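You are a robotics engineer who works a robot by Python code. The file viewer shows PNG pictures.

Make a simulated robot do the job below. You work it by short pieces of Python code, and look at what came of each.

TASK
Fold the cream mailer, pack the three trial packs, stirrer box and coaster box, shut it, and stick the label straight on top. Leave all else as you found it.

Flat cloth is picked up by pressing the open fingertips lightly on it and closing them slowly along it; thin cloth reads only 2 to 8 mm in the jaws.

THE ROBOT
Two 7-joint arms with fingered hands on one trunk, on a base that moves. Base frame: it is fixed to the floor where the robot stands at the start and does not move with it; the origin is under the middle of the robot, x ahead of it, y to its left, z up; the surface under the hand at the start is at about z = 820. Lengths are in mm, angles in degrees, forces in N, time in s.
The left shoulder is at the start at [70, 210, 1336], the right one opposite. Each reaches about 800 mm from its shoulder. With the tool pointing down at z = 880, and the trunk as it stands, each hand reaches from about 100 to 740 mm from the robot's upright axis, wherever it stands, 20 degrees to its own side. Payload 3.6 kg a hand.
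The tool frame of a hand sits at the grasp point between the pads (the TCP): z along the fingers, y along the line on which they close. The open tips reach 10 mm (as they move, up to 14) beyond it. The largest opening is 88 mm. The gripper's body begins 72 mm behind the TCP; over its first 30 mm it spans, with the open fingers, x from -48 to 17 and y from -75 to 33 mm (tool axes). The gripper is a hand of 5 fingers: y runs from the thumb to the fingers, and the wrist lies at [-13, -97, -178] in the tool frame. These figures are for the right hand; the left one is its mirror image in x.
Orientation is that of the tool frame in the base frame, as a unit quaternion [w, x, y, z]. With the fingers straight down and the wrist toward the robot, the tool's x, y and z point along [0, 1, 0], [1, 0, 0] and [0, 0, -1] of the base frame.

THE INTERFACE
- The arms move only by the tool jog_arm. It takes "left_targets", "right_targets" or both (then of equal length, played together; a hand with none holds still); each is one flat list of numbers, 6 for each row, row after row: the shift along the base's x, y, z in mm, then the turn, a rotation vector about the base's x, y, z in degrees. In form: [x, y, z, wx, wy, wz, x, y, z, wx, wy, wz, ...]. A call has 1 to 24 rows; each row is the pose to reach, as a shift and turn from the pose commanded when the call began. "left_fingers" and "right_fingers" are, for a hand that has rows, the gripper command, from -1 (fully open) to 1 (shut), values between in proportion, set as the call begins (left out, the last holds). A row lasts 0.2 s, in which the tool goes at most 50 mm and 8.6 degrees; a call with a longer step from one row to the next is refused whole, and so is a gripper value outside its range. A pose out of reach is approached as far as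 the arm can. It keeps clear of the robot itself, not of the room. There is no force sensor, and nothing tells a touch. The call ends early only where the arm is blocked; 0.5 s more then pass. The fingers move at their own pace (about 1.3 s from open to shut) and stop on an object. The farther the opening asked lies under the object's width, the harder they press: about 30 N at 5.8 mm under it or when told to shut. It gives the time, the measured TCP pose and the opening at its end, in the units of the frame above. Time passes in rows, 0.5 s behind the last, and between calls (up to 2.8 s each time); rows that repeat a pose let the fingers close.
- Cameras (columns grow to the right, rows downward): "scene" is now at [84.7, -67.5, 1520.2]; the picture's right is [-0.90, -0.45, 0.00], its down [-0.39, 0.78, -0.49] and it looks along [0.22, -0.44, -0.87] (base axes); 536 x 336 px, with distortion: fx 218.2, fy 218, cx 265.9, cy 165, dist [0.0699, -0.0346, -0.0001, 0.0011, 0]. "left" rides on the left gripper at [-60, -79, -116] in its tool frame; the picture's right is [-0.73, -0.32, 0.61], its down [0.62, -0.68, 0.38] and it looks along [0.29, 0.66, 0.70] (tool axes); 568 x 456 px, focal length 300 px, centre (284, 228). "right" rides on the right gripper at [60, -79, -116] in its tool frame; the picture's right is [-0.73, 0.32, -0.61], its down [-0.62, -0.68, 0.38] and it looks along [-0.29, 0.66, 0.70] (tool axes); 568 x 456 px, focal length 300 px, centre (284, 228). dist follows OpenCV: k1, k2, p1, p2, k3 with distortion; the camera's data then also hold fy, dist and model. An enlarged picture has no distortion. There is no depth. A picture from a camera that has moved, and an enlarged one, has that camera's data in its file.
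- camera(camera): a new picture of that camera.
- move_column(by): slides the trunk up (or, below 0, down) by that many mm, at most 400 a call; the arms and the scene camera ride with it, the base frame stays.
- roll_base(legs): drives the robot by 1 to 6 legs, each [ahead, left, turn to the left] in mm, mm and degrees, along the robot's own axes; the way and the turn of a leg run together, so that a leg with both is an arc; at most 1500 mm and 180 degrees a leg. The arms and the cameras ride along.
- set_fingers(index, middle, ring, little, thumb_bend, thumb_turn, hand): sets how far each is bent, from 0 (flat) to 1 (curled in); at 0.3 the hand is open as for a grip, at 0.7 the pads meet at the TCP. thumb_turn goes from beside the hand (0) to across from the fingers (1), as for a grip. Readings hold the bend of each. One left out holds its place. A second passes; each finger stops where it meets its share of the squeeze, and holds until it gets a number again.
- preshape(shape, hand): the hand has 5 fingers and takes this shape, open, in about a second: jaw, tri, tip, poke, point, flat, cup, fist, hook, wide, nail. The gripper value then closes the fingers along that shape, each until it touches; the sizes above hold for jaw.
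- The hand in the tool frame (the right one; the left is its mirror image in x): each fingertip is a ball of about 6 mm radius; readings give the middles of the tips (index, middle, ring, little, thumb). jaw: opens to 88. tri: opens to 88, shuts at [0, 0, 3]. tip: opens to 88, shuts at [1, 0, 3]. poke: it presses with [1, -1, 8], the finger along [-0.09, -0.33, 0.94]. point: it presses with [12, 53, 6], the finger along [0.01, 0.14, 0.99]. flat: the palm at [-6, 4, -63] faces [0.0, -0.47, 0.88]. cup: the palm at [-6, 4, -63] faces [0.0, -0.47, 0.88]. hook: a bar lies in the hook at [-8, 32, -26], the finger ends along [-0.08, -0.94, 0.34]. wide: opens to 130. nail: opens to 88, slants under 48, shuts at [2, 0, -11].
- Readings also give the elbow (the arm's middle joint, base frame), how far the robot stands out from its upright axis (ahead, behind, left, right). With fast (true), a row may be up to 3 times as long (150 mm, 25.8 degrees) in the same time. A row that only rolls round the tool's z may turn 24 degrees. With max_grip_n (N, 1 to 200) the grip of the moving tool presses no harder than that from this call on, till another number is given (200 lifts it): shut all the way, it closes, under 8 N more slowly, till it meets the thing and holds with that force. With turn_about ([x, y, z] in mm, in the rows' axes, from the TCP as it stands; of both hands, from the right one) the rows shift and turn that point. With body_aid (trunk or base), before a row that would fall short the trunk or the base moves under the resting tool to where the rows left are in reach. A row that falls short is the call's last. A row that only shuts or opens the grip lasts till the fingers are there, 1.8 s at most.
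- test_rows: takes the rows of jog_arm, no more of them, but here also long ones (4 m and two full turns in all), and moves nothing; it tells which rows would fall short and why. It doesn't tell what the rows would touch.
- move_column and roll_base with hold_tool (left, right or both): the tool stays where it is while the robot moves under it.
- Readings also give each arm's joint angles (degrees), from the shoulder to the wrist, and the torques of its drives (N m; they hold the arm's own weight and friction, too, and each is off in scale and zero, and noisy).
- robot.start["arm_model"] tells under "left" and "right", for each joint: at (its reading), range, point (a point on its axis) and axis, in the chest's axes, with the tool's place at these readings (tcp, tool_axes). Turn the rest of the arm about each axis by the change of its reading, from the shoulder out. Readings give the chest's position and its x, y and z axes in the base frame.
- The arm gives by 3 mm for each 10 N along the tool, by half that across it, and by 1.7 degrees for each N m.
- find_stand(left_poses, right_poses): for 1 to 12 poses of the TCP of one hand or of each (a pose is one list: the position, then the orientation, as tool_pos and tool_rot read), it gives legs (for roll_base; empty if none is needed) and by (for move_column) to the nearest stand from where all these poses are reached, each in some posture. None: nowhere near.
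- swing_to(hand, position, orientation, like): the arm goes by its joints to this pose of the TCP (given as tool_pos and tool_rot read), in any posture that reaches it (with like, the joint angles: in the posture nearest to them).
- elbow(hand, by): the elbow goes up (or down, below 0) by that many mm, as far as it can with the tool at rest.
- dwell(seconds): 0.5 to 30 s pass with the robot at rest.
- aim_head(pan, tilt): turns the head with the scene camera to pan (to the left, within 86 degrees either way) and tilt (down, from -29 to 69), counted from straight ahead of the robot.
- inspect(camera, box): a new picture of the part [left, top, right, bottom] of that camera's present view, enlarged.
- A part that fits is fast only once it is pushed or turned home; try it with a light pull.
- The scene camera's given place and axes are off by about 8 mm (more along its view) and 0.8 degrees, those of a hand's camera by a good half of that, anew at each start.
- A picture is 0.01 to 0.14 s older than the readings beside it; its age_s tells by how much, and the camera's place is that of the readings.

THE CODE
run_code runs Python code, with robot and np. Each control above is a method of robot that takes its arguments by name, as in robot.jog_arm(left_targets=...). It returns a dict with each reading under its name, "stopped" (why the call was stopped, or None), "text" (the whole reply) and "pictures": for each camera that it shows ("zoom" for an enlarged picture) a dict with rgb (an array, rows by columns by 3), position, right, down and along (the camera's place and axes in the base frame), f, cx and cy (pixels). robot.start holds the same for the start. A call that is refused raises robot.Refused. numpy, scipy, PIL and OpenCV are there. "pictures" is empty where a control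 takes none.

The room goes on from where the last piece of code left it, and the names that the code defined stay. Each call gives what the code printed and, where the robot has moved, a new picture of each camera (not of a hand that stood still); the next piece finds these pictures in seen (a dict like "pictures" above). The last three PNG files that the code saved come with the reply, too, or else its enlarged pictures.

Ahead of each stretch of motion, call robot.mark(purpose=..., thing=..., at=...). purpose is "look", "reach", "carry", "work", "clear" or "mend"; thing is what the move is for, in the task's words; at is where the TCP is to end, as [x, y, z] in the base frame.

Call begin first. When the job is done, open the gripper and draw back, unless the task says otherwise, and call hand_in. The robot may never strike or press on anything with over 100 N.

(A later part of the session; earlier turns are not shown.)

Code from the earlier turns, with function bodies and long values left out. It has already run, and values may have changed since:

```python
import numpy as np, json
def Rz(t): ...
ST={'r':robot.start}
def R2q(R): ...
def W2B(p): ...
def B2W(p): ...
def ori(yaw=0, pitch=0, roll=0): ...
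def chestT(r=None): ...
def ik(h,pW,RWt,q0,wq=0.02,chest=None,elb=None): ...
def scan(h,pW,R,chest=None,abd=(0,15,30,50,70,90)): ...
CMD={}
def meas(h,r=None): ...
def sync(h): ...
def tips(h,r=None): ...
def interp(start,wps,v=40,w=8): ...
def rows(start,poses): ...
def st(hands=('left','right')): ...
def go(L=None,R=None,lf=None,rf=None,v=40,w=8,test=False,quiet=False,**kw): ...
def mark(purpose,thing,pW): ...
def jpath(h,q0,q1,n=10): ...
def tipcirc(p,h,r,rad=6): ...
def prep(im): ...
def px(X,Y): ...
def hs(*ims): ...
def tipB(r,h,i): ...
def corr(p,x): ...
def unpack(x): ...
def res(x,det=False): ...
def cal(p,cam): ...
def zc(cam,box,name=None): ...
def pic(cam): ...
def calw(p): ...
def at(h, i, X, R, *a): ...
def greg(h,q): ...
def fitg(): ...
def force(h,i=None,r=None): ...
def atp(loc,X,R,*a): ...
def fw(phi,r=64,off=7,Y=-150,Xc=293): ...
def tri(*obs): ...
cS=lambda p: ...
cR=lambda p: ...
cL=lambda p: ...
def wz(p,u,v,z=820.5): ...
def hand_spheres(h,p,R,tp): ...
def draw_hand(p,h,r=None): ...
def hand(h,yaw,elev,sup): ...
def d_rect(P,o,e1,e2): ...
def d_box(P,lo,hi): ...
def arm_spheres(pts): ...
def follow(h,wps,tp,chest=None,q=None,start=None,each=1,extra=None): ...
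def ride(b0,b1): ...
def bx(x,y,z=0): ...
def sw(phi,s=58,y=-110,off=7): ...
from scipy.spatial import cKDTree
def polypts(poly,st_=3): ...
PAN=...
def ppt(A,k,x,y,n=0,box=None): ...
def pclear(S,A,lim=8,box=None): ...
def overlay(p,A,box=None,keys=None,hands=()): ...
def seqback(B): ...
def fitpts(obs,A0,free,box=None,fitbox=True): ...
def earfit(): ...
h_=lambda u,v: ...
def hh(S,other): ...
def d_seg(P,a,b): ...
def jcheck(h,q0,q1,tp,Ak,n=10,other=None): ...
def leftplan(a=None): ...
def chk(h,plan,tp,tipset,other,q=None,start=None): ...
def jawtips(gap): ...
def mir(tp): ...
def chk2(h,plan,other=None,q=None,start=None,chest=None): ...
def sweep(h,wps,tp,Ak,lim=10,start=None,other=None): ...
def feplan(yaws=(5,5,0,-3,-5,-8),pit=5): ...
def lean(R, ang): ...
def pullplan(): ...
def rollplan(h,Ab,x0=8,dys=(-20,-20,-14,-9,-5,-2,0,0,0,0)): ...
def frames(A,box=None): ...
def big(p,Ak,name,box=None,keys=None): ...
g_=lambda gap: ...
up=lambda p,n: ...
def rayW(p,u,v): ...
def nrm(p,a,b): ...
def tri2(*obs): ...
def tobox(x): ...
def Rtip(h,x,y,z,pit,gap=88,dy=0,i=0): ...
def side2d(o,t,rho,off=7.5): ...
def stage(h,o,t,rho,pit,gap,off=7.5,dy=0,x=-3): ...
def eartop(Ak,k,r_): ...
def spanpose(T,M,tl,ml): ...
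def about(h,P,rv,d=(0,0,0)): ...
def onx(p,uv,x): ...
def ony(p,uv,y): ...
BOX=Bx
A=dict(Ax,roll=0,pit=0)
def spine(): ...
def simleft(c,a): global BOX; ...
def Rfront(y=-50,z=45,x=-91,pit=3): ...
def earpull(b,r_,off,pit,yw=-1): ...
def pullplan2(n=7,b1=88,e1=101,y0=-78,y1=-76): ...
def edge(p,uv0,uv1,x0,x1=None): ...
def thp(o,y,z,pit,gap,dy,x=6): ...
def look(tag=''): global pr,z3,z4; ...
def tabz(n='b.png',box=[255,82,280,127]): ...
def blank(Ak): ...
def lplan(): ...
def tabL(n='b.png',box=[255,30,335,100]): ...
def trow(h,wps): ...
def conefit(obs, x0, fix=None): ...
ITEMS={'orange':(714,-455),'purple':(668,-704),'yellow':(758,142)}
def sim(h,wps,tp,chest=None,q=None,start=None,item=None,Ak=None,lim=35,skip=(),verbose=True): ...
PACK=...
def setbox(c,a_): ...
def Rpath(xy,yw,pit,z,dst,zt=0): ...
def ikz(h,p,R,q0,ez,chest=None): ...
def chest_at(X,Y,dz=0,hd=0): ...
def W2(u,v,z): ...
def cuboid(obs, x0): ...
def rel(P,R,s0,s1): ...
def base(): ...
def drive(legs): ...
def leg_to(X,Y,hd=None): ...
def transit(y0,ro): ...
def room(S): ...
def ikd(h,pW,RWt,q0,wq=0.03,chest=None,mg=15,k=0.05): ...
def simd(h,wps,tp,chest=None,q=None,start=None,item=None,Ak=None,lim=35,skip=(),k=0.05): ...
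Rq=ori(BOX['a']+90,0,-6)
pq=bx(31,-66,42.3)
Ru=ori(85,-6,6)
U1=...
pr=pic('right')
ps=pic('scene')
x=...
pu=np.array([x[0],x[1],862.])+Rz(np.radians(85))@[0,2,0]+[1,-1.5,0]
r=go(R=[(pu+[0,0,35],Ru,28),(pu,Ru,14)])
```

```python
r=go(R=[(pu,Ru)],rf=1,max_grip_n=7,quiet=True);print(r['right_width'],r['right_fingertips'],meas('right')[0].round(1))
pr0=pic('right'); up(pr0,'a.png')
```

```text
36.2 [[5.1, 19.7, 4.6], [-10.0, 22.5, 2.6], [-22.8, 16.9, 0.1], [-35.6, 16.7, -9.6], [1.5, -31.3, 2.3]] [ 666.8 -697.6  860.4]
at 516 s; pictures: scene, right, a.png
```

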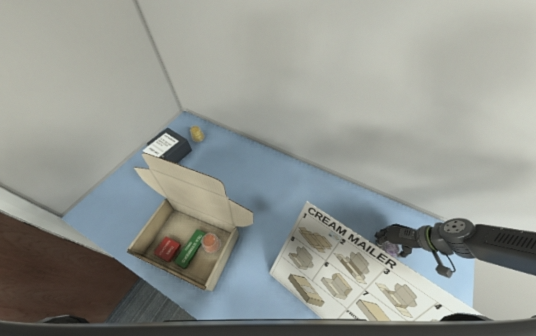

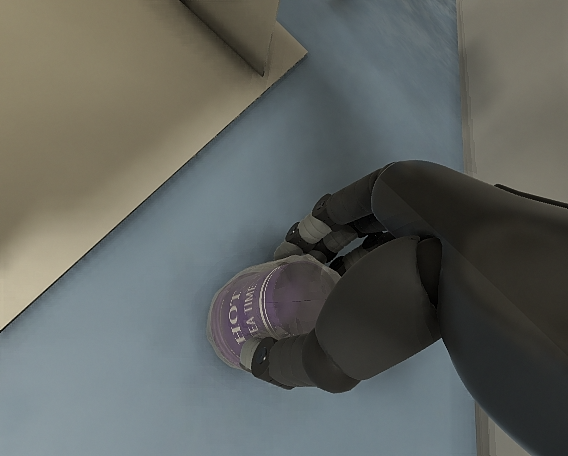

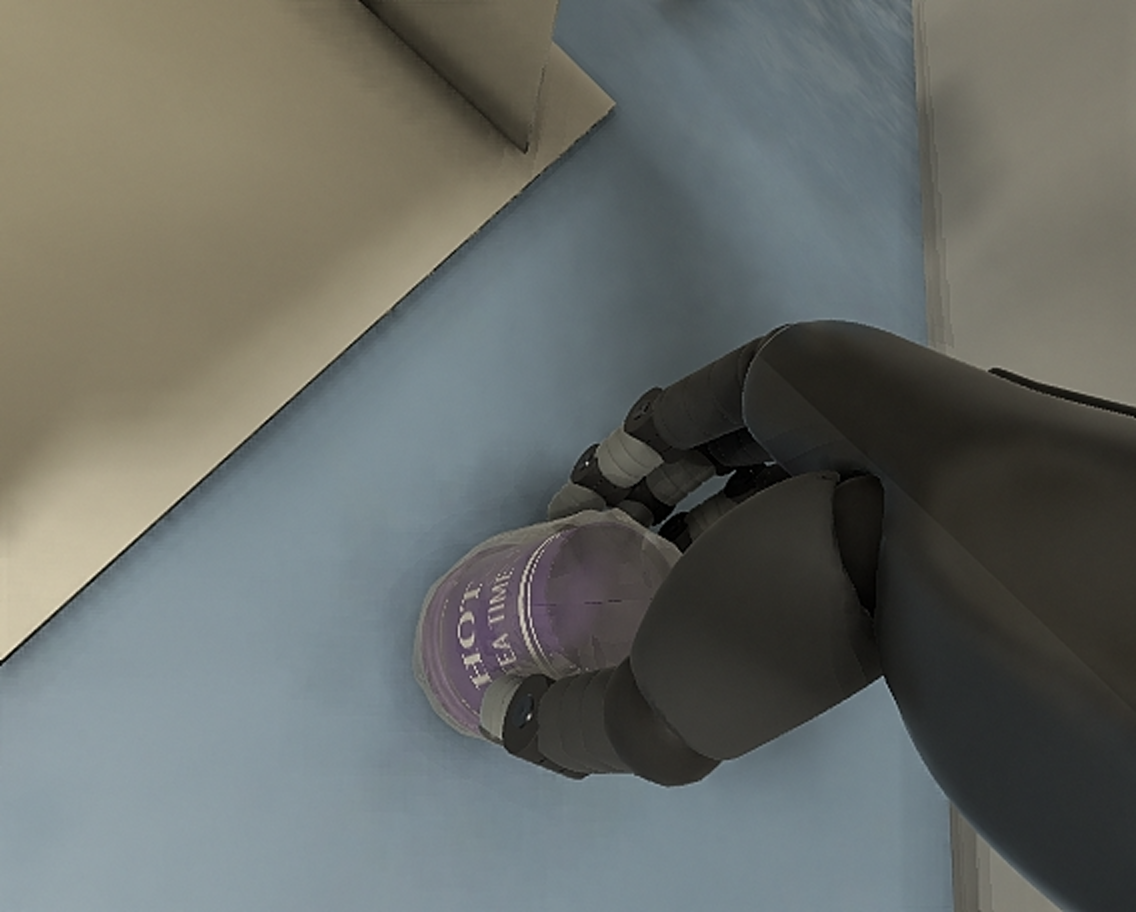

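```python
Rv=ori(BOX['a']+90,-6,6);pv=bx(-34-4,-66+5,41)
mark('carry','purple trial pack',pv)
r=go(R=[(pu+[0,0,12],Ru,8),(pu+[3,3,70],Ru,30)]);print(r['right_width'],r['right_fingertips'])
pr=pic('right'); up(pr,'r.png')
PK2=PACK+[-2,-5,0,0]
V=[(np.array([700,-660,990.]),Ru),(np.array([720,-480,1075.]),Ru),(np.array([620,-340,1132.]),ori(88,-6,6)),(np.array([430,-318,1132.]),ori(92,-6,6)),(np.array([372,-255,1060.]),Rv),(pv+[0,-4,135],Rv),(pv+[0,0,80],Rv),(pv,Rv)]
ITEMS['orange']=tuple(bx(32,-65,0)[:2])
q2=simd('right',V,jawtips(44),item=PK2,lim=50,skip=('purple',))
```

```text
t 517.0 stopped None
left W [ 110.1 -240.3  853.2] off [-0.7 -1.  -1.9] [-0.2 -0.2  0.1] w 38.8 jaw q [-67  -3  21 114  49 -28 -48] elb [ -57. -436. 1252.]
right W [ 669.5 -695.7  933.6] off [-2.4  1.   1.6] [ 0.2 -0.2  0. ] w 35.6 jaw q [ 46  83 -99  99 126 -24 -77] elb [ 568. -904. 1350.]
35.6 [[5.2, 19.5, 3.3], [-10.2, 21.8, 2.3], [-23.3, 16.7, 0.3], [-35.2, 14.9, -10.4], [-0.3, -31.7, 2.9]]
0 [ 700. -660.  990.] [ 55  84 -96 103 114 -33 -59] e0 elb [ 569. -904. 1361.] {}
1 [ 720. -480. 1075.] [ 71  64 -92 106  92 -46 -18] e0 elb [ 639. -820. 1345.] {}
2 [ 620. -340. 1132.] [ 78  43 -91 114  76 -54  16] e0 elb [ 679. -709. 1346.] {}
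3 [ 430. -318. 1132.] [ 74  22 -94 132  52 -68  53] e0 elb [ 669. -604. 1315.] {'h:box': 31, 'i:box': 44}
4 [ 372. -255. 1060.] [  66    6 -102  115   42  -64   54] e0 elb [ 623. -530. 1268.] {'h:box': 44}
5 [ 342. -208.  998.] [  59   -4 -106   98   38  -57   52] e0 elb [ 577. -494. 1235.] {}
6 [ 342. -204.  943.] [  54   -6 -109   88   34  -50   50] e0 elb [ 558. -496. 1212.] {'h:box': 47, 'i:box': 27, 'i:orange': 33}
7 [ 342. -204.  863.] [  46   -9 -113   71   31  -39   46] e0 elb [ 522. -498. 1181.] {'h:table': 30, 'h:box': 16, 'h:orange': 16, 'a:sheet': 42, 'a:box': 47, 'i:table': -4, 'i:box': -8, 'i:orange': 17}
at 517 s; pictures: scene, right, r.png
```

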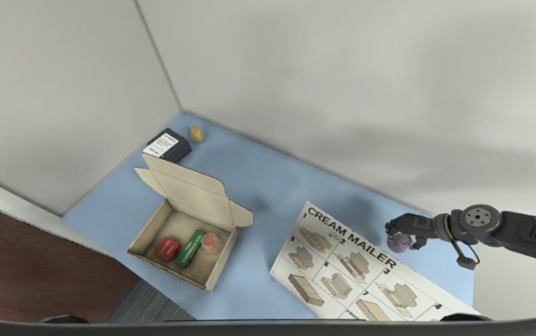

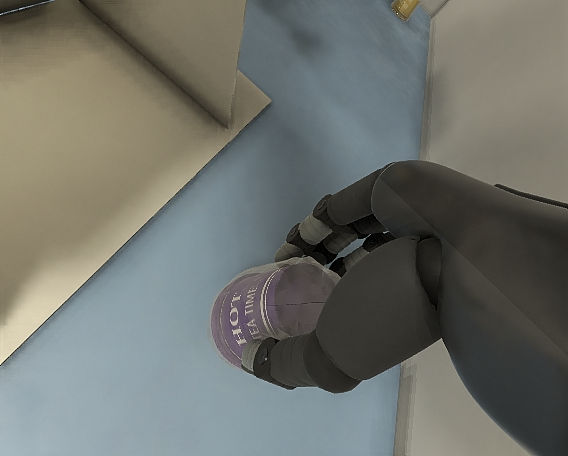

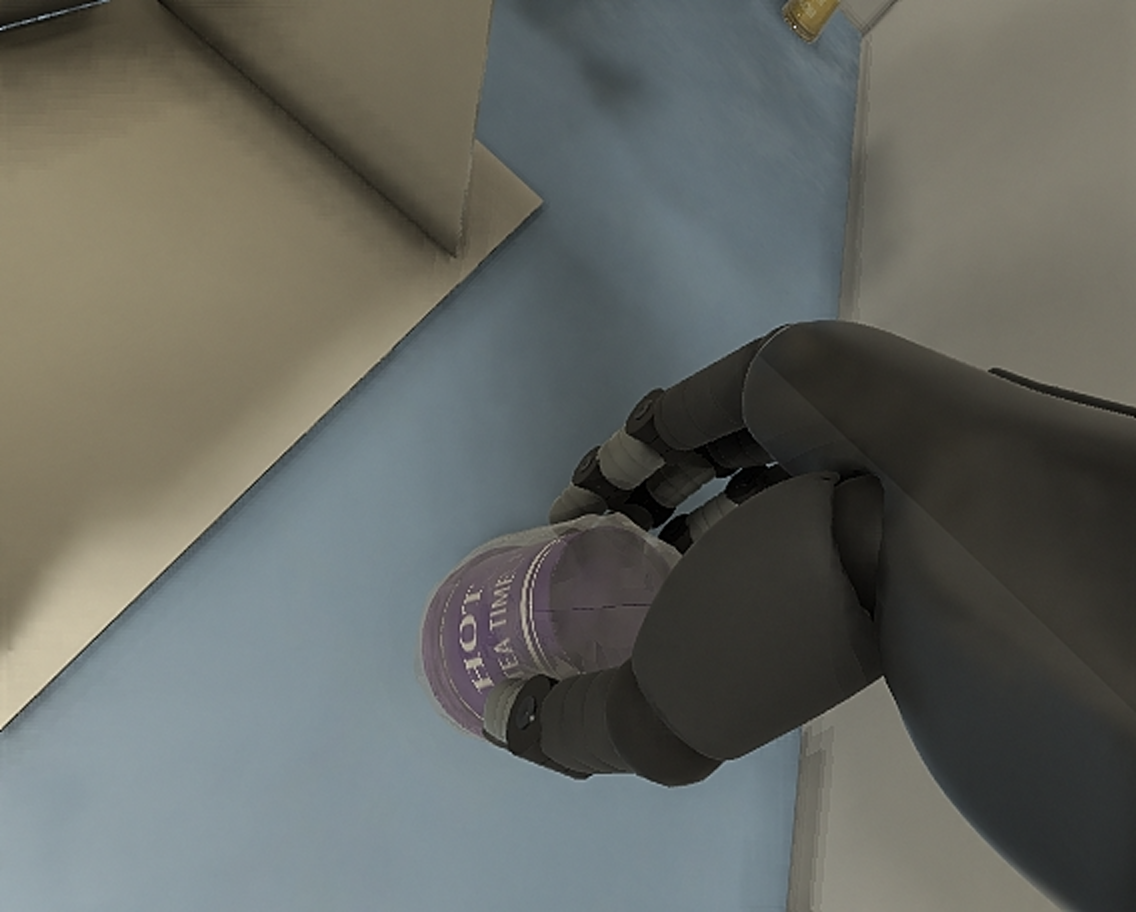

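```python
V=[(np.array([700,-650,1000.]),Ru),(np.array([715,-480,1075.]),ori(87,-3,6)),(np.array([620,-340,1132.]),ori(90,0,6)),(np.array([430,-315,1132.]),ori(95,0,6)),(np.array([372,-250,1060.]),ori(95,-3,6)),(pv+[0,-4,135],Rv)]
r=go(R=V,v=40);print(r['right_width'],r['right_fingertips'])
pr=pic('right'); up(pr,'r.png')
q2=simd('right',[(pv+[0,0,80],Rv),(pv,Rv)],jawtips(44),item=PK2,lim=50,skip=('purple',))
```

```text
t 523.1 stopped None
left W [ 109.2 -238.6  851.9] off [-1.5  0.7 -3.2] [-0.4 -0.2  0.1] w 38.8 jaw q [-67  -3  21 114  49 -28 -48] elb [ -57. -437. 1249.]
right W [ 341.4 -205.8  996.8] off [-1.   2.3 -1.5] [ 0.1 -0.2 -0.1] w 35.0 jaw q [  54   -4 -101   98   35  -61   47] elb [ 566. -506. 1212.]
35.0 [[5.0, 17.8, 3.1], [-10.2, 21.8, 2.3], [-23.3, 16.7, 0.3], [-35.2, 14.9, -10.4], [-0.3, -31.7, 2.9]]
0 [ 342. -204.  943.] [  49   -4 -104   89   33  -53   44] e0 elb [ 550. -508. 1194.] {'h:box': 47, 'a:sheet': 45, 'i:box': 27, 'i:orange': 33}
1 [ 342. -204.  863.] [  42   -7 -108   72   30  -41   41] e0 elb [ 516. -509. 1169.] {'h:table': 30, 'h:box': 16, 'h:orange': 16, 'a:sheet': 33, 'a:box': 48, 'i:table': -4, 'i:box': -8, 'i:orange': 17}
at 523 s; pictures: scene, right, r.png
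```

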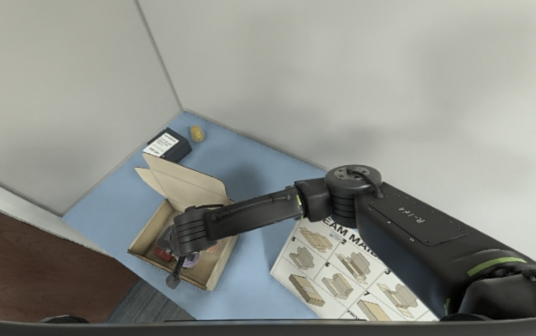

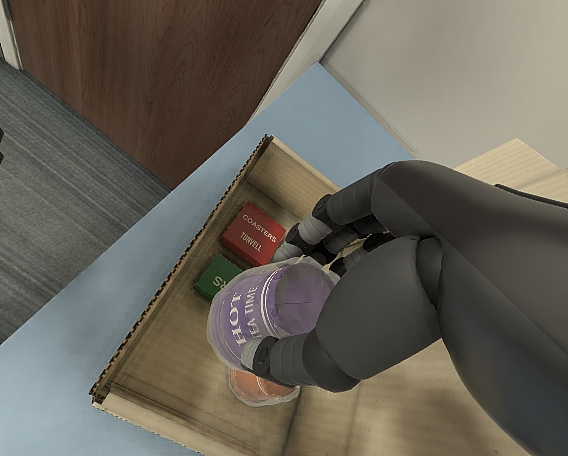

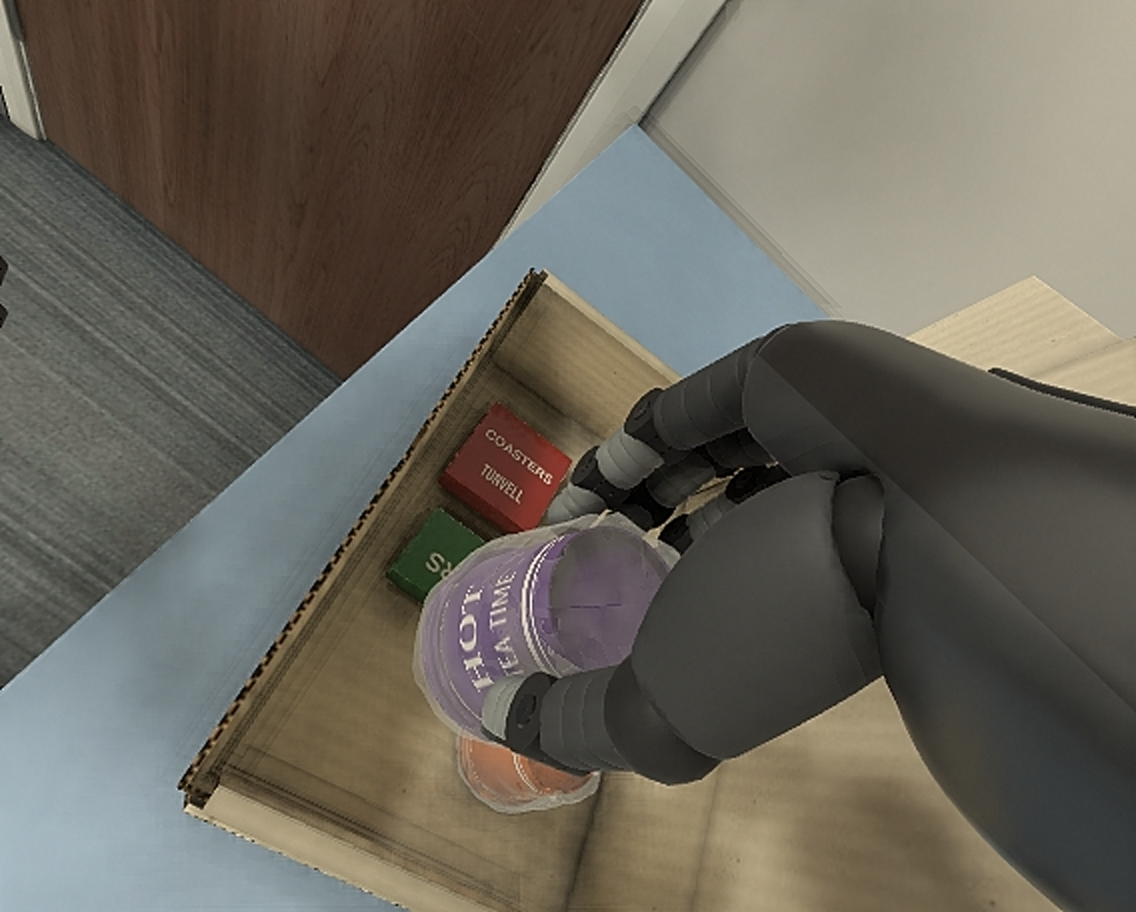

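```python
pv=bx(-35,-62,41.3)
r=go(R=[(pv+[0,0,80],Rv,30),(pv+[0,0,14],Rv,22),(pv,Rv,7)]);print(r['right_width'],r['right_fingertips'],force('right')[0])
pr=pic('right'); up(pr,'r.png')
```

```text
t 524.9 stopped None
left W [ 109.7 -237.4  852.8] off [-1.1  1.8 -2.3] [-0.3 -0.2  0.1] w 38.8 jaw q [-67  -3  21 114  49 -28 -48] elb [ -59. -439. 1251.]
right W [ 344.4 -204.3  864.2] off [-1.1  0.5  0.6] [ 0.2 -0.  -0.1] w 35.2 jaw q [ 30  -5 -92  72  24 -47  24] elb [ 486. -545. 1134.]
35.2 [[5.0, 17.8, 3.1], [-10.0, 20.7, 3.2], [-23.2, 14.8, -0.3], [-35.2, 14.9, -10.4], [-0.3, -31.7, 2.9]] [ 1.4 -0.1 -0.8]
at 525 s; pictures: scene, right, r.png
```

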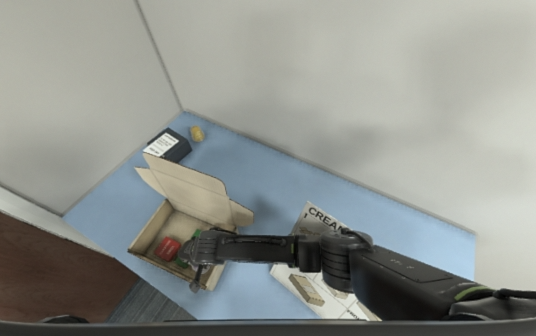

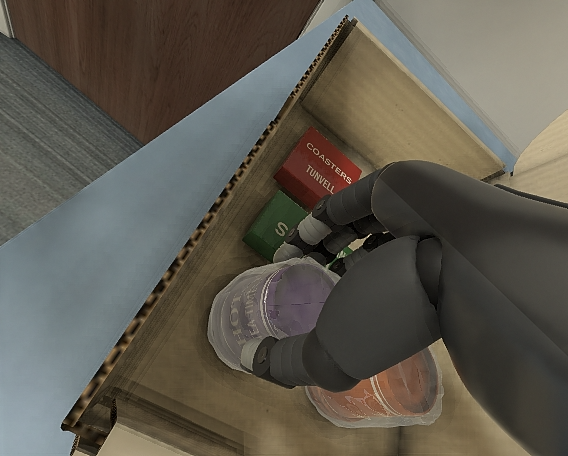

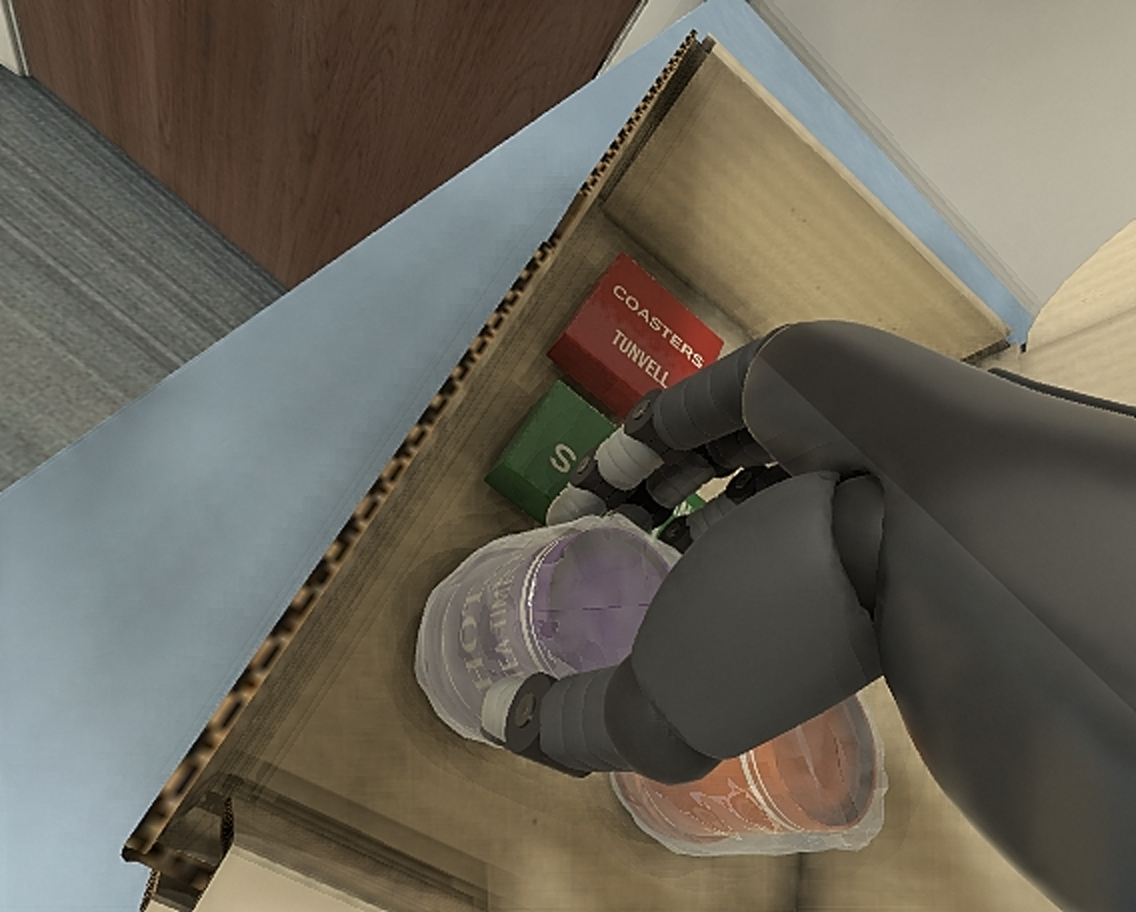

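```python
ITEMS['purple']=tuple(bx(-32,-67,0)[:2])
SD=base();SC=(75,-150,0)
lift=(pv+[-6,4,76],Rv)
for t in np.linspace(0,1,5):
    s=np.array(SD)*(1-t)+np.array(SC)*t; P,R_=rel(*lift,SD,s); c_=chest_at(s[0],s[1],0,s[2])
    qq,e,pts=ik('right',P,R_,ST['r']['right_joint angles'],chest=c_); PL,RL_=rel(*CMD['left'],SD,s)
    S=np.r_[hand_spheres('right',P,R_,jawtips(54)),arm_spheres(pts),[[*pts[3],64]]]
    print(s.round(),P.round(),pts[3].round(),room(S)['sheet'],round((cKDTree(blank(A)).query(S[:,:3])[0]-S[:,3]).min()),'L',PL.round(),min(room(hand_spheres('left',PL,RL_,jawtips(40))).values()))
zy=zc('scene',[182,120,212,148],'yelD'); up(zy,'a.png')
chC=chest_at(SC[0],SC[1],-110,0)
L0=rel(*CMD['left'],SD,SC);L0=(L0[0]+[0,0,-110],L0[1])
Ry=ori(0,6,0);py=np.array([758,142,862.])
LY=[(np.array([150,130,900.]),ori(0,10)),(np.array([350,140,1000.]),ori(0,20)),(np.array([600,140,1000.]),ori(0,15)),(py+[-10,0,90],Ry),(py,Ry)]
q=simd('left',LY,jawtips(64),chest=chC,start=L0,lim=60,skip=('yellow',))
```

```text
[ 220. -514.   30.] [ 340. -201.  940.] [ 505. -538. 1145.] 18 45 L [ 111. -239.  855.] 83
[ 184. -423.   22.] [ 342. -128.  940.] [ 464. -484. 1145.] 57 62 L [ 111. -137.  855.] 85
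[ 148. -332.   15.] [343. -60. 940.] [ 417. -428. 1145.] 104 26 L [112. -39. 855.] 85
[ 111. -241.    7.] [340.   4. 940.] [ 366. -371. 1145.] 156 33 L [114.  55. 855.] 83
[  75. -150.    0.] [333.  64. 940.] [ 311. -312. 1145.] 219 53 L [115. 143. 855.] 81
0 [150. 130. 900.] [-66 -23  47 135  82 -60 -73] e34 elb [-115.  -37. 1151.] {'h:table': 49}
1 [ 350.  140. 1000.] [-41 -10  42 144  65 -58 -43] e41 elb [ -42.   28. 1043.] {}
2 [ 600.  140. 1000.] [  7  19   5 118  18 -73   5] e36 elb [ 206.  165. 1003.] {'h:box': 38}
3 [748. 142. 952.] [ 37  17  -8  69  18 -62   1] e0 elb [ 344.  151. 1071.] {'h:disp': 41, 'h:box': 52, 'a:box': 56}
4 [758. 142. 862.] [ 39  14  -9  48  19 -43  -4] e0 elb [ 355.  133. 1075.] {'h:table': 30, 'h:disp': -5, 'a:box': 33}
at 525 s; pictures: a.png
```

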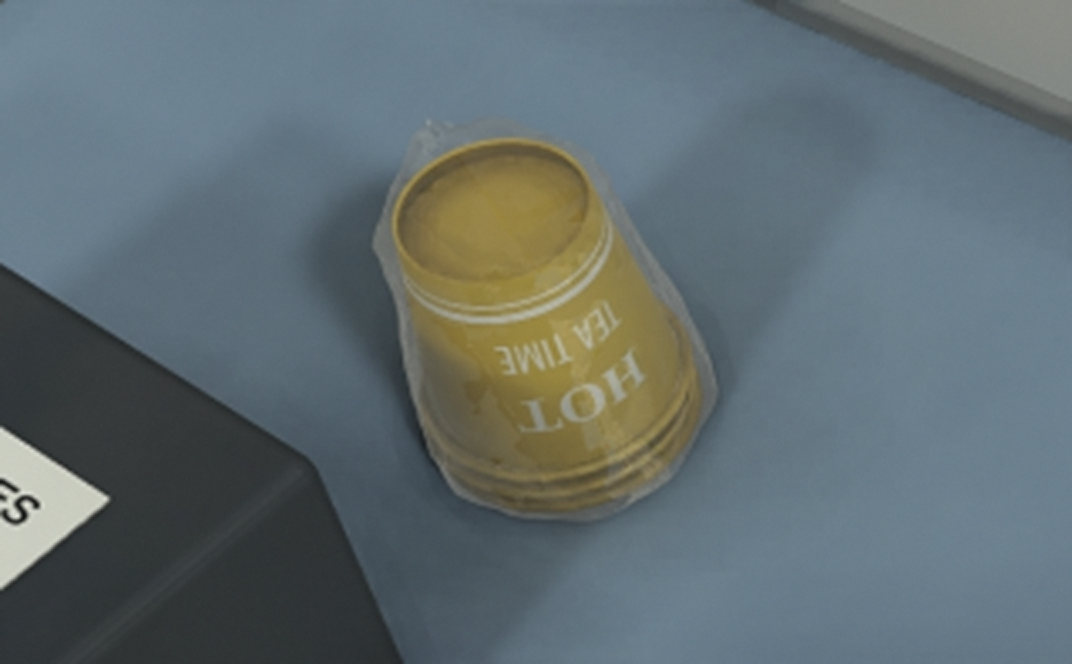

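```python
mark('clear','purple trial pack',lift[0])
r=go(R=[(pv,Rv),(pv,Rv),(pv+[0,-2,28],Rv,14),(lift[0],Rv,25)],rf=g_(56))
pr=pic('right'); up(pr,'r.png')
```

```text
t 527.7 stopped None
left W [ 110.  -236.8  852.6] off [-0.8  2.5 -2.5] [-0.4 -0.2  0.1] w 38.8 jaw q [-67  -3  21 114  49 -28 -48] elb [ -59. -439. 1251.]
right W [ 338.7 -198.7  939.6] off [-0.8  2.1  0. ] [ 0.2 -0.1 -0.2] w 54.6 jaw q [ 33  -4 -88  86  24 -60  27] elb [ 505. -540. 1140.]
at 528 s; pictures: scene, right, r.png
```

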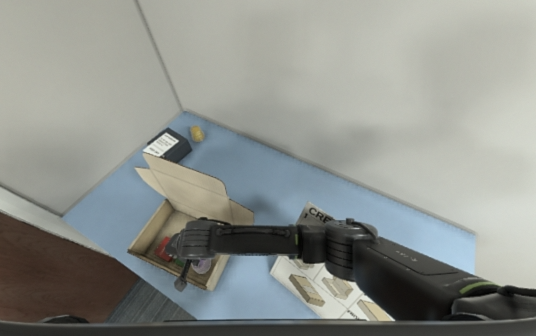

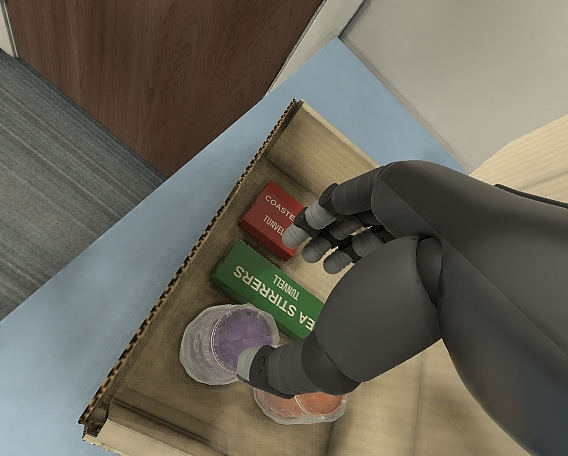

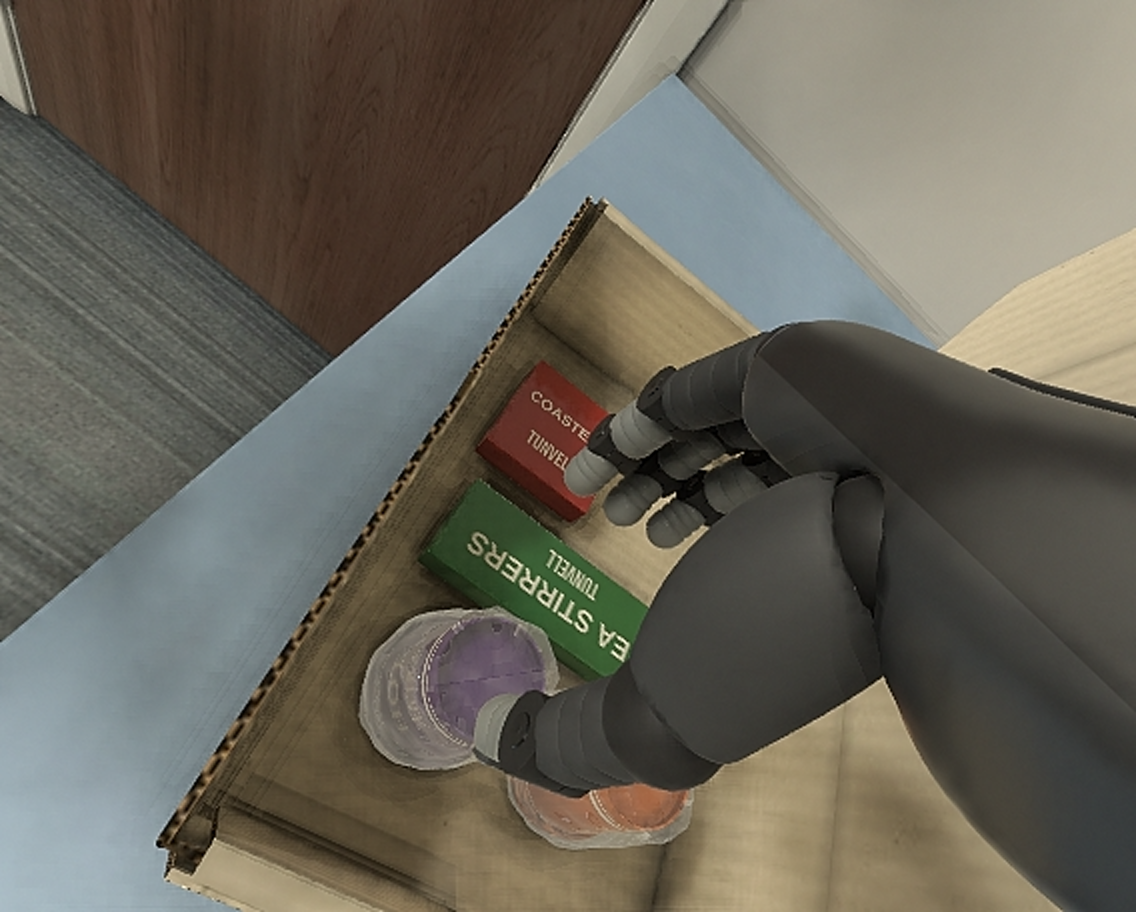

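```python
lg=leg_to(75,-150,0);print(lg)
mark('reach','yellow trial pack',[758,142,862])
r=drive([lg])
ps=pic('scene'); up(ps,'s.png')
```

```text
[-48.0, 393.0, -29.5]
base [  73.  -157.     0.5] None
t 530.9 stopped None
left W [113.8 138.  853.3] off [ 3.2  1.8 -1.8] [-0.4 -0.1 -0. ] w 38.8 jaw q [-67  -3  21 114  49 -28 -48] elb [-129.   45. 1251.]
right W [332.5  61.4 938.1] off [ 3.1  2.4 -1.5] [ 0.  -0.2 -0.2] w 54.6 jaw q [ 33  -4 -88  86  25 -60  27] elb [ 309. -314. 1142.]
at 531 s; pictures: scene, right, left, s.png
```

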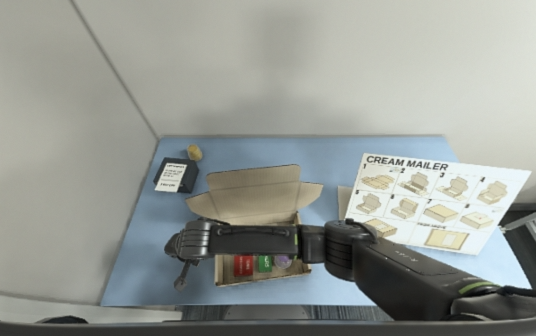

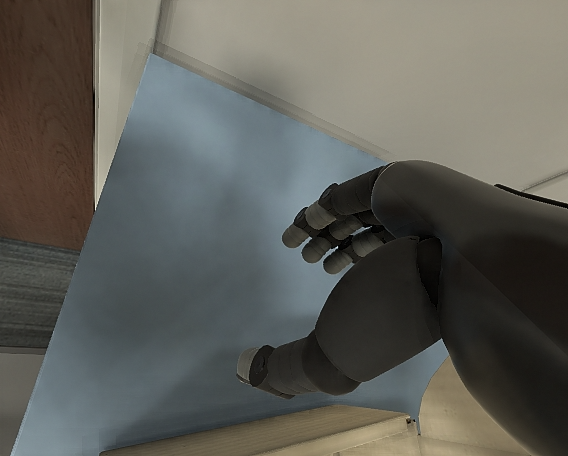

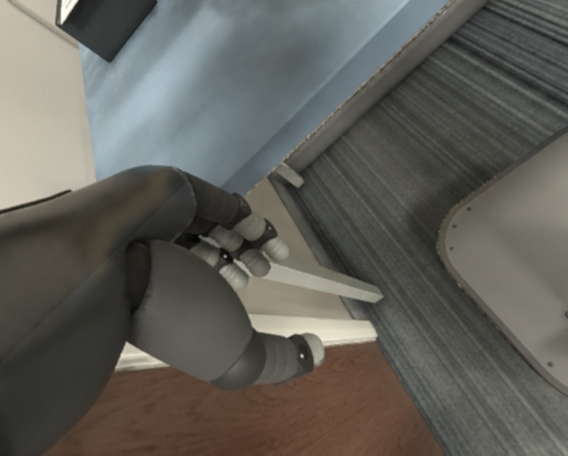

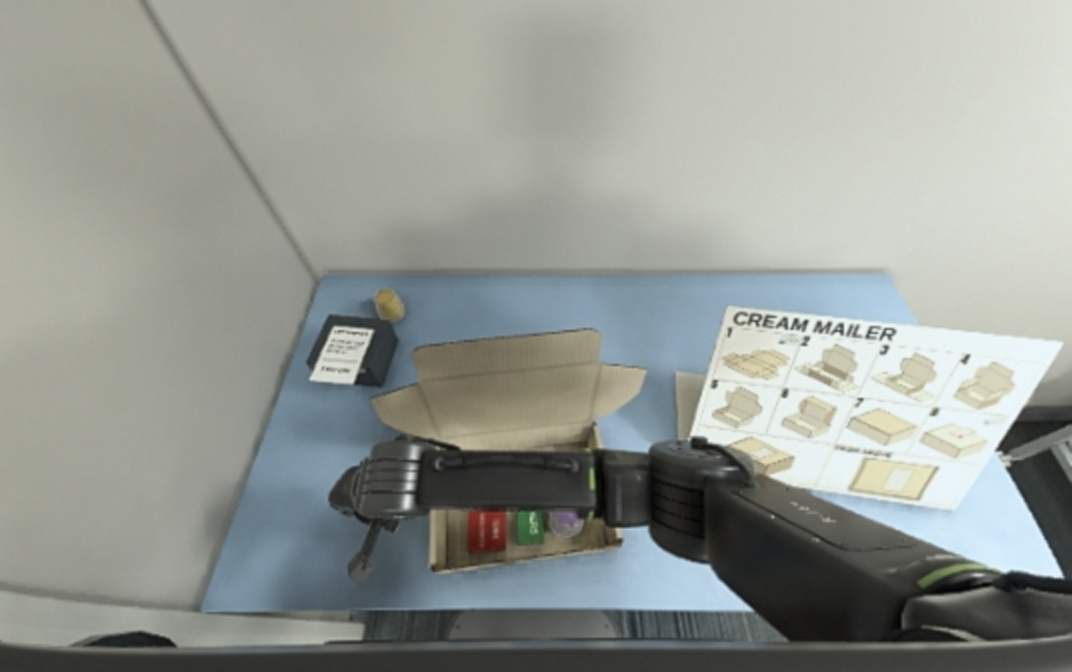

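```python
zd=zc('scene',[140,138,230,198],'dispC'); up(zd,'a.png')
zl=zc('left',[20,0,200,110],'dispL'); up(zl,'b.png')
print(PAN.keys()); print(PAN['wingL']); print(PAN['lid']); print(PAN['tuck']); print(A)
```

```text
dict_keys(['base', 'front', 'back', 'lid', 'tuck', 'feL', 'beL', 'wingL', 'outL', 'spL', 'inL', 'feR', 'beR', 'wingR', 'outR', 'spR', 'inR'])
('lid', (0, 123), (1, 0), [(167, 123), (172, 140), (181, 153), (194, 166), (214, 179), (240, 191), (302, 191), (325, 123)])
('back', (164.5, 0), (0, -1), [(164.5, -123), (333, -123), (333, 123), (164.5, 123)])
('lid', (333, 0), (0, -1), [(333, -118), (392, -118), (400, -113), (405, -102), (405, 102), (400, 113), (392, 118), (333, 118)])
{'front': 87, 'feL': 90, 'feR': 90, 'beR': 90, 'back': 86.5, 'outR': 89.5, 'inR': 90, 'outL': 89.5, 'beL': 90, 'lid': -3, 'spR': 90, 'roll': 0, 'pit': 0, 'dz': 1.5, 'spL': 90, 'inL': 90}
at 531 s; pictures: a.png, b.png
```

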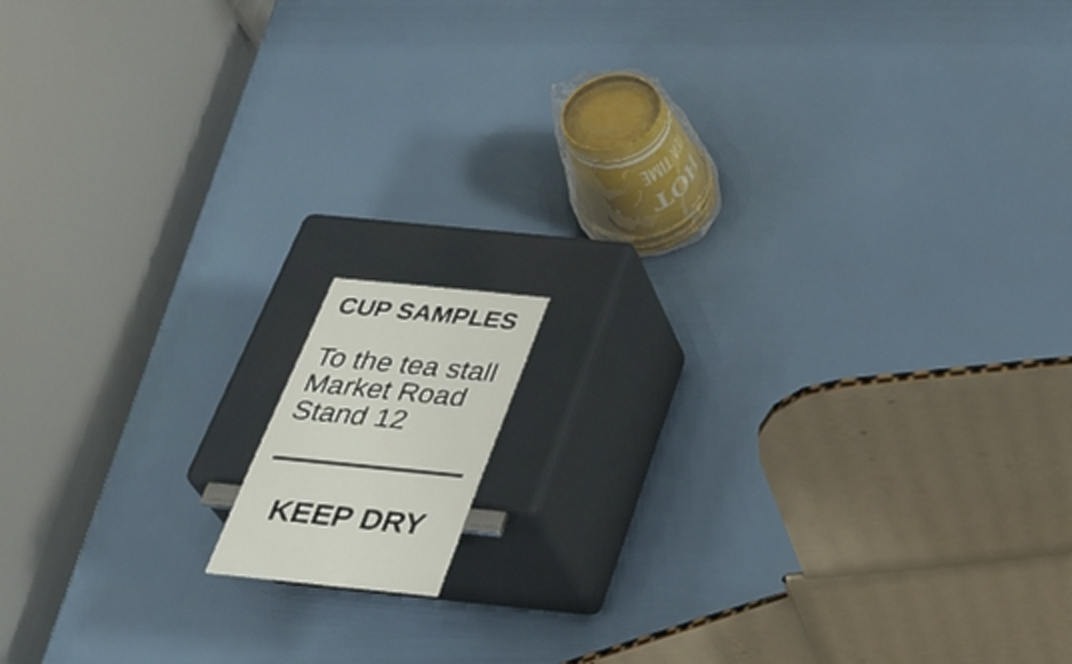

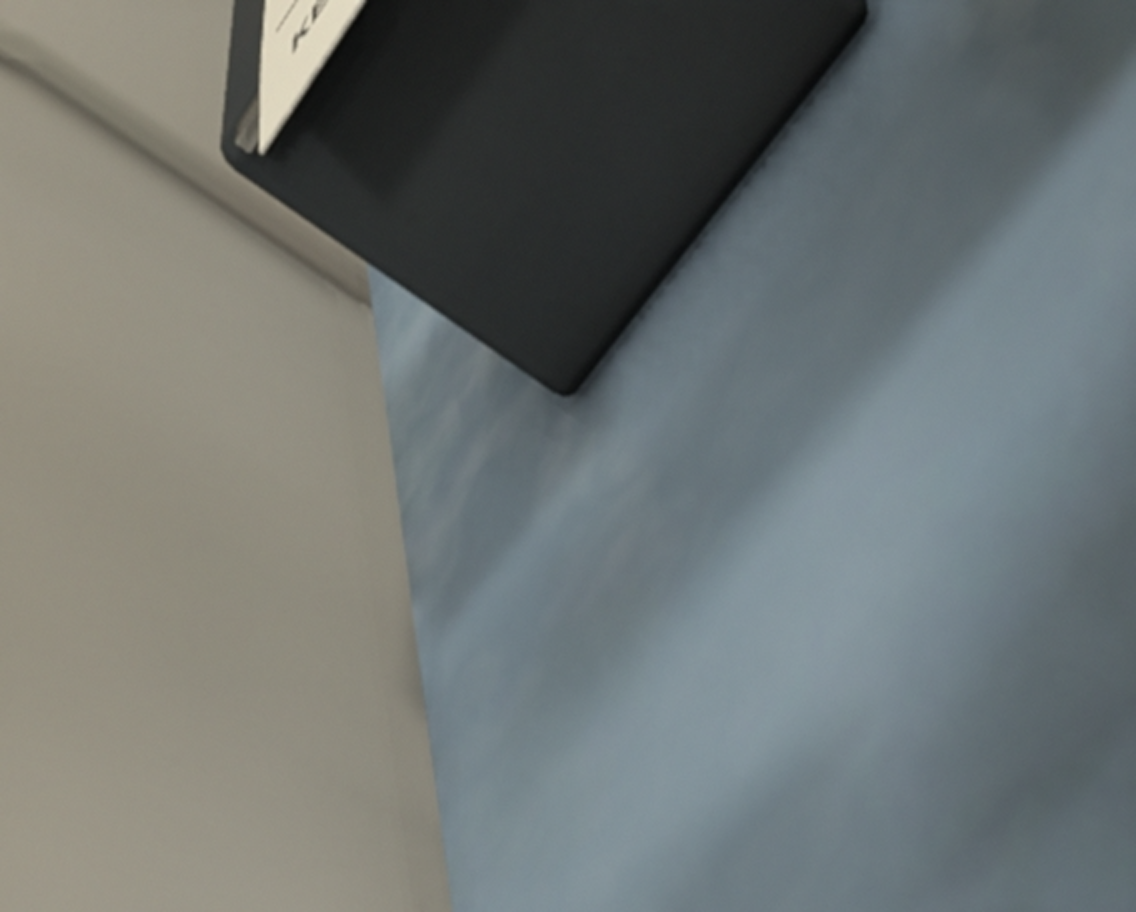

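```python
x=conefit([(zd,'top',[(620,72),(661,103),(612,150),(562,120),(578,88),(648,80),(645,137),(577,144)]),(zd,'bot',[(718,190),(700,235),(655,254)]),
 (zy,'top',[(510,139),(590,195),(480,282),(393,225),(430,165),(565,155),(555,257),(420,270)]),(zy,'bot',[(565,519),(470,498),(660,480),(712,400)])],[758,142,26.3,18.2,58.5],fix=True)
ITEMS['yellow']=(x[0],x[1])
o=[(zd,(1,1,1),(304,214)),(zd,(1,-1,1),(634,242)),(zd,(1,-1,0),(686,357)),(zd,(-1,-1,0),(601,615)),(zd,(-1,1,1),(186,479)),(zd,(-1,-1,1),(531,513))]
print(cuboid(o,[645,183,-5,105,120,75]))
print(cuboid(o+[(zl,(-1,1,0),(567,398)),(zl,(-1,-1,0),(868,12)),(zl,(-1,1,1),(222,157))],[645,183,-5,105,120,75]))
for zz_ in (890,895,900): print(zz_,[wz(zd,u/2,v/2,zz_)[:2] for u,v in [(334,278),(550,297),(439,597),(205,572)]])
print(tri2((zd,205/2,572/2),(zl,260/2,154/2)))
```

```text
[763.3 142.4  26.2  18.2  58.2] res 2.2
(array([645.1, 183.1,  -6.1, 107.8, 117.6,  73.8]), np.float64(1.5))
(array([645.6, 183.5,  -6.4, 107.3, 117.5,  73.5]), np.float64(1.7))
890 [array([680.2, 221.1]), array([672.3, 144.7]), array([557. , 156.6]), array([565.9, 233.5])]
895 [array([676.8, 218.4]), array([668.9, 142.5]), array([554.4, 154.3]), array([563.2, 230.7])]
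900 [array([673.3, 215.7]), array([665.5, 140.3]), array([551.9, 152.1]), array([560.6, 227.8])]
Traceback (most recent call last):
  File "code295", line 8, in <module>
    print(tri2((zd,205/2,572/2),(zl,260/2,154/2)))
          ~~~~^^^^^^^^^^^^^^^^^^^^^^^^^^^^^^^^^^^
  File "code121", line 3, in tri2
    for p,uv in obs:
        ^^^^
ValueError: too many values to unpack (expected 2)
at 531 s; pictures: none, as the robot has not moved
```

```python
DC=np.array([645.5,183.3,0]);DR=Rz(np.radians(-6.3))
def room(S):
    P=S[:,:3];r=S[:,3];Q=(P-DC)@DR
    D={'table':d_box(P,(232,-960,790),(880,305,820.5)),'sheet':np.minimum(d_rect(P,(430,-409,828),(-62,-411,0),(151,-22,256)),d_rect(P,(430,-409,826),(-62,-411,0),(189,-29,0)))-3,
       'cup':d_box(P,(272,-665,820),(348,-585,885)),'wall':np.maximum(322-P[:,1],0),'bwall':np.maximum(882-P[:,0],0),'disp':d_box(Q,(-55,-59,820),(54,59,895)),'label':d_box(Q,(-88,-39,893),(28,39,898)),
       'handle':np.minimum(d_seg(P,(100,355,1020),(100,295,1020)),d_seg(P,(100,295,1020),(-25,295,1020)))-12}
    return {k:round(float((d-r).min())) for k,d in D.items()}
sync('left');sync('right')
RPk=[(np.array([322,-140,965.]),ori(42,0,0)),(np.array([285,-430,975.]),ori(5,8,0))]
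qr=simd('right',RPk,jawtips(54),lim=60)
Ry=ori(-15,0,0);py=np.array([763,142.4,864.])+Rz(np.radians(-15))@[0,-2,0]
LY=[(np.array([270,160,885.]),ori(0,8)),(np.array([460,175,965.]),ori(-8,15)),(py+[-105,0,110],ori(-15,4))]
ql=simd('left',LY,jawtips(58),lim=60)
S0=base();S1=(S0[0]+100,S0[1],S0[2]);ch1=chest_at(S1[0],S1[1],0,S1[2])
s1=rel(*LY[-1],S0,S1)
ql=simd('left',[(py+[0,0,50],Ry),(py,Ry)],jawtips(58),chest=ch1,q=ql,start=s1,lim=60)
Rz_=ori(BOX['a']-80,0,0);pz=bx(33,62,45)
LZ=[(py+[0,0,110],Ry),(np.array([560,165,990.]),ori(-20,5)),(np.array([400,140,990.]),ori(-45,5)),(np.array([370,30,985.]),ori(-68,0)),(pz+[-10,5,105],Rz_),(pz+[0,0,80],Rz_),(pz,Rz_)]
ql=simd('left',LZ,jawtips(44),chest=ch1,q=ql,start=(py,Ry),item=PACK*[-1,1,1,1],lim=60,skip=('yellow',))
```

```text
0 [ 322. -140.  965.] [ 20  33 -85 128  -5 -70  50] e0 elb [ 239. -506. 1144.] {'h:box': 34}
1 [ 285. -430.  975.] [ -5  84 -80 136 -48 -58 114] e0 elb [ 144. -664. 1340.] {'h:box': 57}
0 [270. 160. 885.] [-49  -7  28 116  56 -35 -56] e0 elb [ -73.   32. 1175.] {'h:table': 39}
1 [460. 175. 965.] [-21   3  27 115  42 -54 -39] e0 elb [  57.   86. 1101.] {}
2 [657. 140. 974.] [ 20   8  13  78  23 -64 -32] e0 elb [ 273.  107. 1122.] {'h:box': 50}
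0 [762. 140. 914.] [ 25   8  11  62  23 -56 -36] e0 elb [ 391.  106. 1133.] {'h:disp': 30, 'h:label': 51, 'h:yellow': 29, 'a:box': 56}
1 [762. 140. 864.] [ 28   8  11  46  26 -45 -43] e0 elb [ 407.  107. 1143.] {'h:table': 34, 'h:disp': 14, 'h:label': 40, 'h:yellow': 3, 'a:box': 54}
0 [762. 140. 974.] [ 24   8  11  74  21 -67 -31] e0 elb [ 389.  108. 1132.] {'h:table': 56, 'h:disp': 19, 'h:label': 44, 'a:box': 54, 'i:table': 20, 'i:disp': 40}
1 [560. 165. 990.] [-19  21  18 117  44 -66 -28] e0 elb [ 173.  171. 1118.] {'i:disp': 37, 'i:label': 37}
2 [400. 140. 990.] [-49  22  28 130  70 -63 -60] e0 elb [  43.  181. 1193.] {'h:wall': 48, 'h:box': 38, 'a:wall': 57, 'i:disp': 59, 'i:label': 48}
3 [370.  30. 985.] [-46  28   5 139  52 -68 -57] e0 elb [  64.  200. 1187.] {'h:box': 37, 'a:wall': 58, 'i:box': 40}
4 [392. -70. 972.] [-27  28 -23 134  36 -70 -43] e0 elb [ 136.  188. 1137.] {'h:box': 33, 'a:wall': 58, 'i:box': 27}
5 [402. -75. 947.] [-24  27 -25 129  37 -66 -44] e0 elb [ 147.  186. 1132.] {'h:box': 20, 'i:box': 30}
6 [402. -75. 867.] [-23  25 -28 112  39 -54 -53] e0 elb [ 152.  173. 1124.] {'h:table': 38, 'h:box': 11, 'h:orange': 57, 'i:table': 1, 'i:box': -3}
at 531 s; pictures: none, as the robot has not moved
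```

```python
RPk=[(np.array([325,-140,945.]),ori(42,4,0)),(np.array([280,-385,935.]),ori(15,10,0))]
qr=simd('right',RPk,jawtips(54),lim=60)
s2=rel(*RPk[-1],S0,S1); simd('right',[s2],jawtips(54),chest=ch1,q=qr,start=s2,lim=80)
go(L=LY,R=RPk,test=True)
```

```text
0 [ 325. -140.  945.] [ 16  35 -84 124 -12 -62  51] e0 elb [ 221. -512. 1141.] {'h:box': 26}
1 [ 280. -385.  935.] [ -8  74 -77 128 -54 -52 107] e0 elb [ 135. -648. 1286.] {'h:box': 30, 'h:purple': 49}
0 [ 380. -385.  935.] [ -8  73 -77 129 -54 -53 106] e0 elb [ 235. -650. 1285.] {'h:sheet': 61, 'h:box': 79}
17 rows: every row is in reach
left fingertips at the last pose, as now bent (base frame): [[685.0, -106.0, 972.0], [693.0, -94.0, 973.0], [701.0, -83.0, 976.0], [708.0, -73.0, 986.0], [644.0, -72.0, 969.0]]
right fingertips at the last pose, as now bent (base frame): [[170.0, -455.0, 938.0], [170.0, -469.0, 938.0], [169.0, -483.0, 941.0], [166.0, -496.0, 951.0], [102.0, -455.0, 927.0]]
at 531 s; pictures: scene
```

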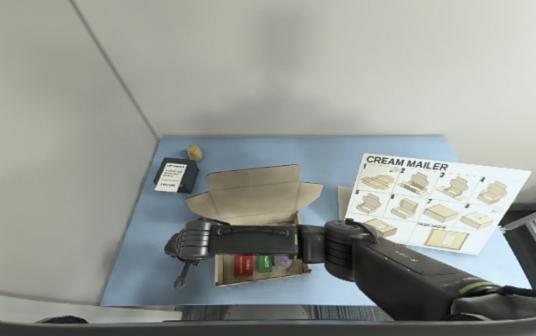

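```python
mark('reach','yellow trial pack',py)
r=go(L=LY,R=RPk,lf=g_(60),v=42)
r=drive([[100,0,0]])
pl=pic('left'); up(pl,'l.png'); ps=pic('scene'); up(ps,'s.png')
```

```text
t 535.4 stopped None
left W [658.9 140.2 972.2] off [ 1.4 -0.2 -1.8] [ 0.2 -0.1 -0.2] w 62.0 jaw q [ 19  20  -2  78  33 -58 -20] elb [ 265.  159. 1134.]
right W [ 281.3 -384.1  933.2] off [ 1.3  0.9 -1.8] [0.1 0.1 0. ] w 54.6 jaw q [-10  73 -75 129 -54 -52 105] elb [ 130. -653. 1280.]
base [ 175.  -155.2    0.2] None
t 537.4 stopped None
left W [759.1 143.1 973.1] off [-2.   3.9 -0.9] [ 0.2 -0.1  0.3] w 62.0 jaw q [ 19  20  -2  78  33 -58 -20] elb [ 365.  159. 1135.]
right W [ 384.  -383.1  933.8] off [ 3.2  1.2 -1.2] [ 0.2 -0.   0.5] w 54.6 jaw q [-10  73 -75 129 -54 -52 105] elb [ 237. -652. 1281.]
at 537 s; pictures: scene, right, left, l.png, s.png
```

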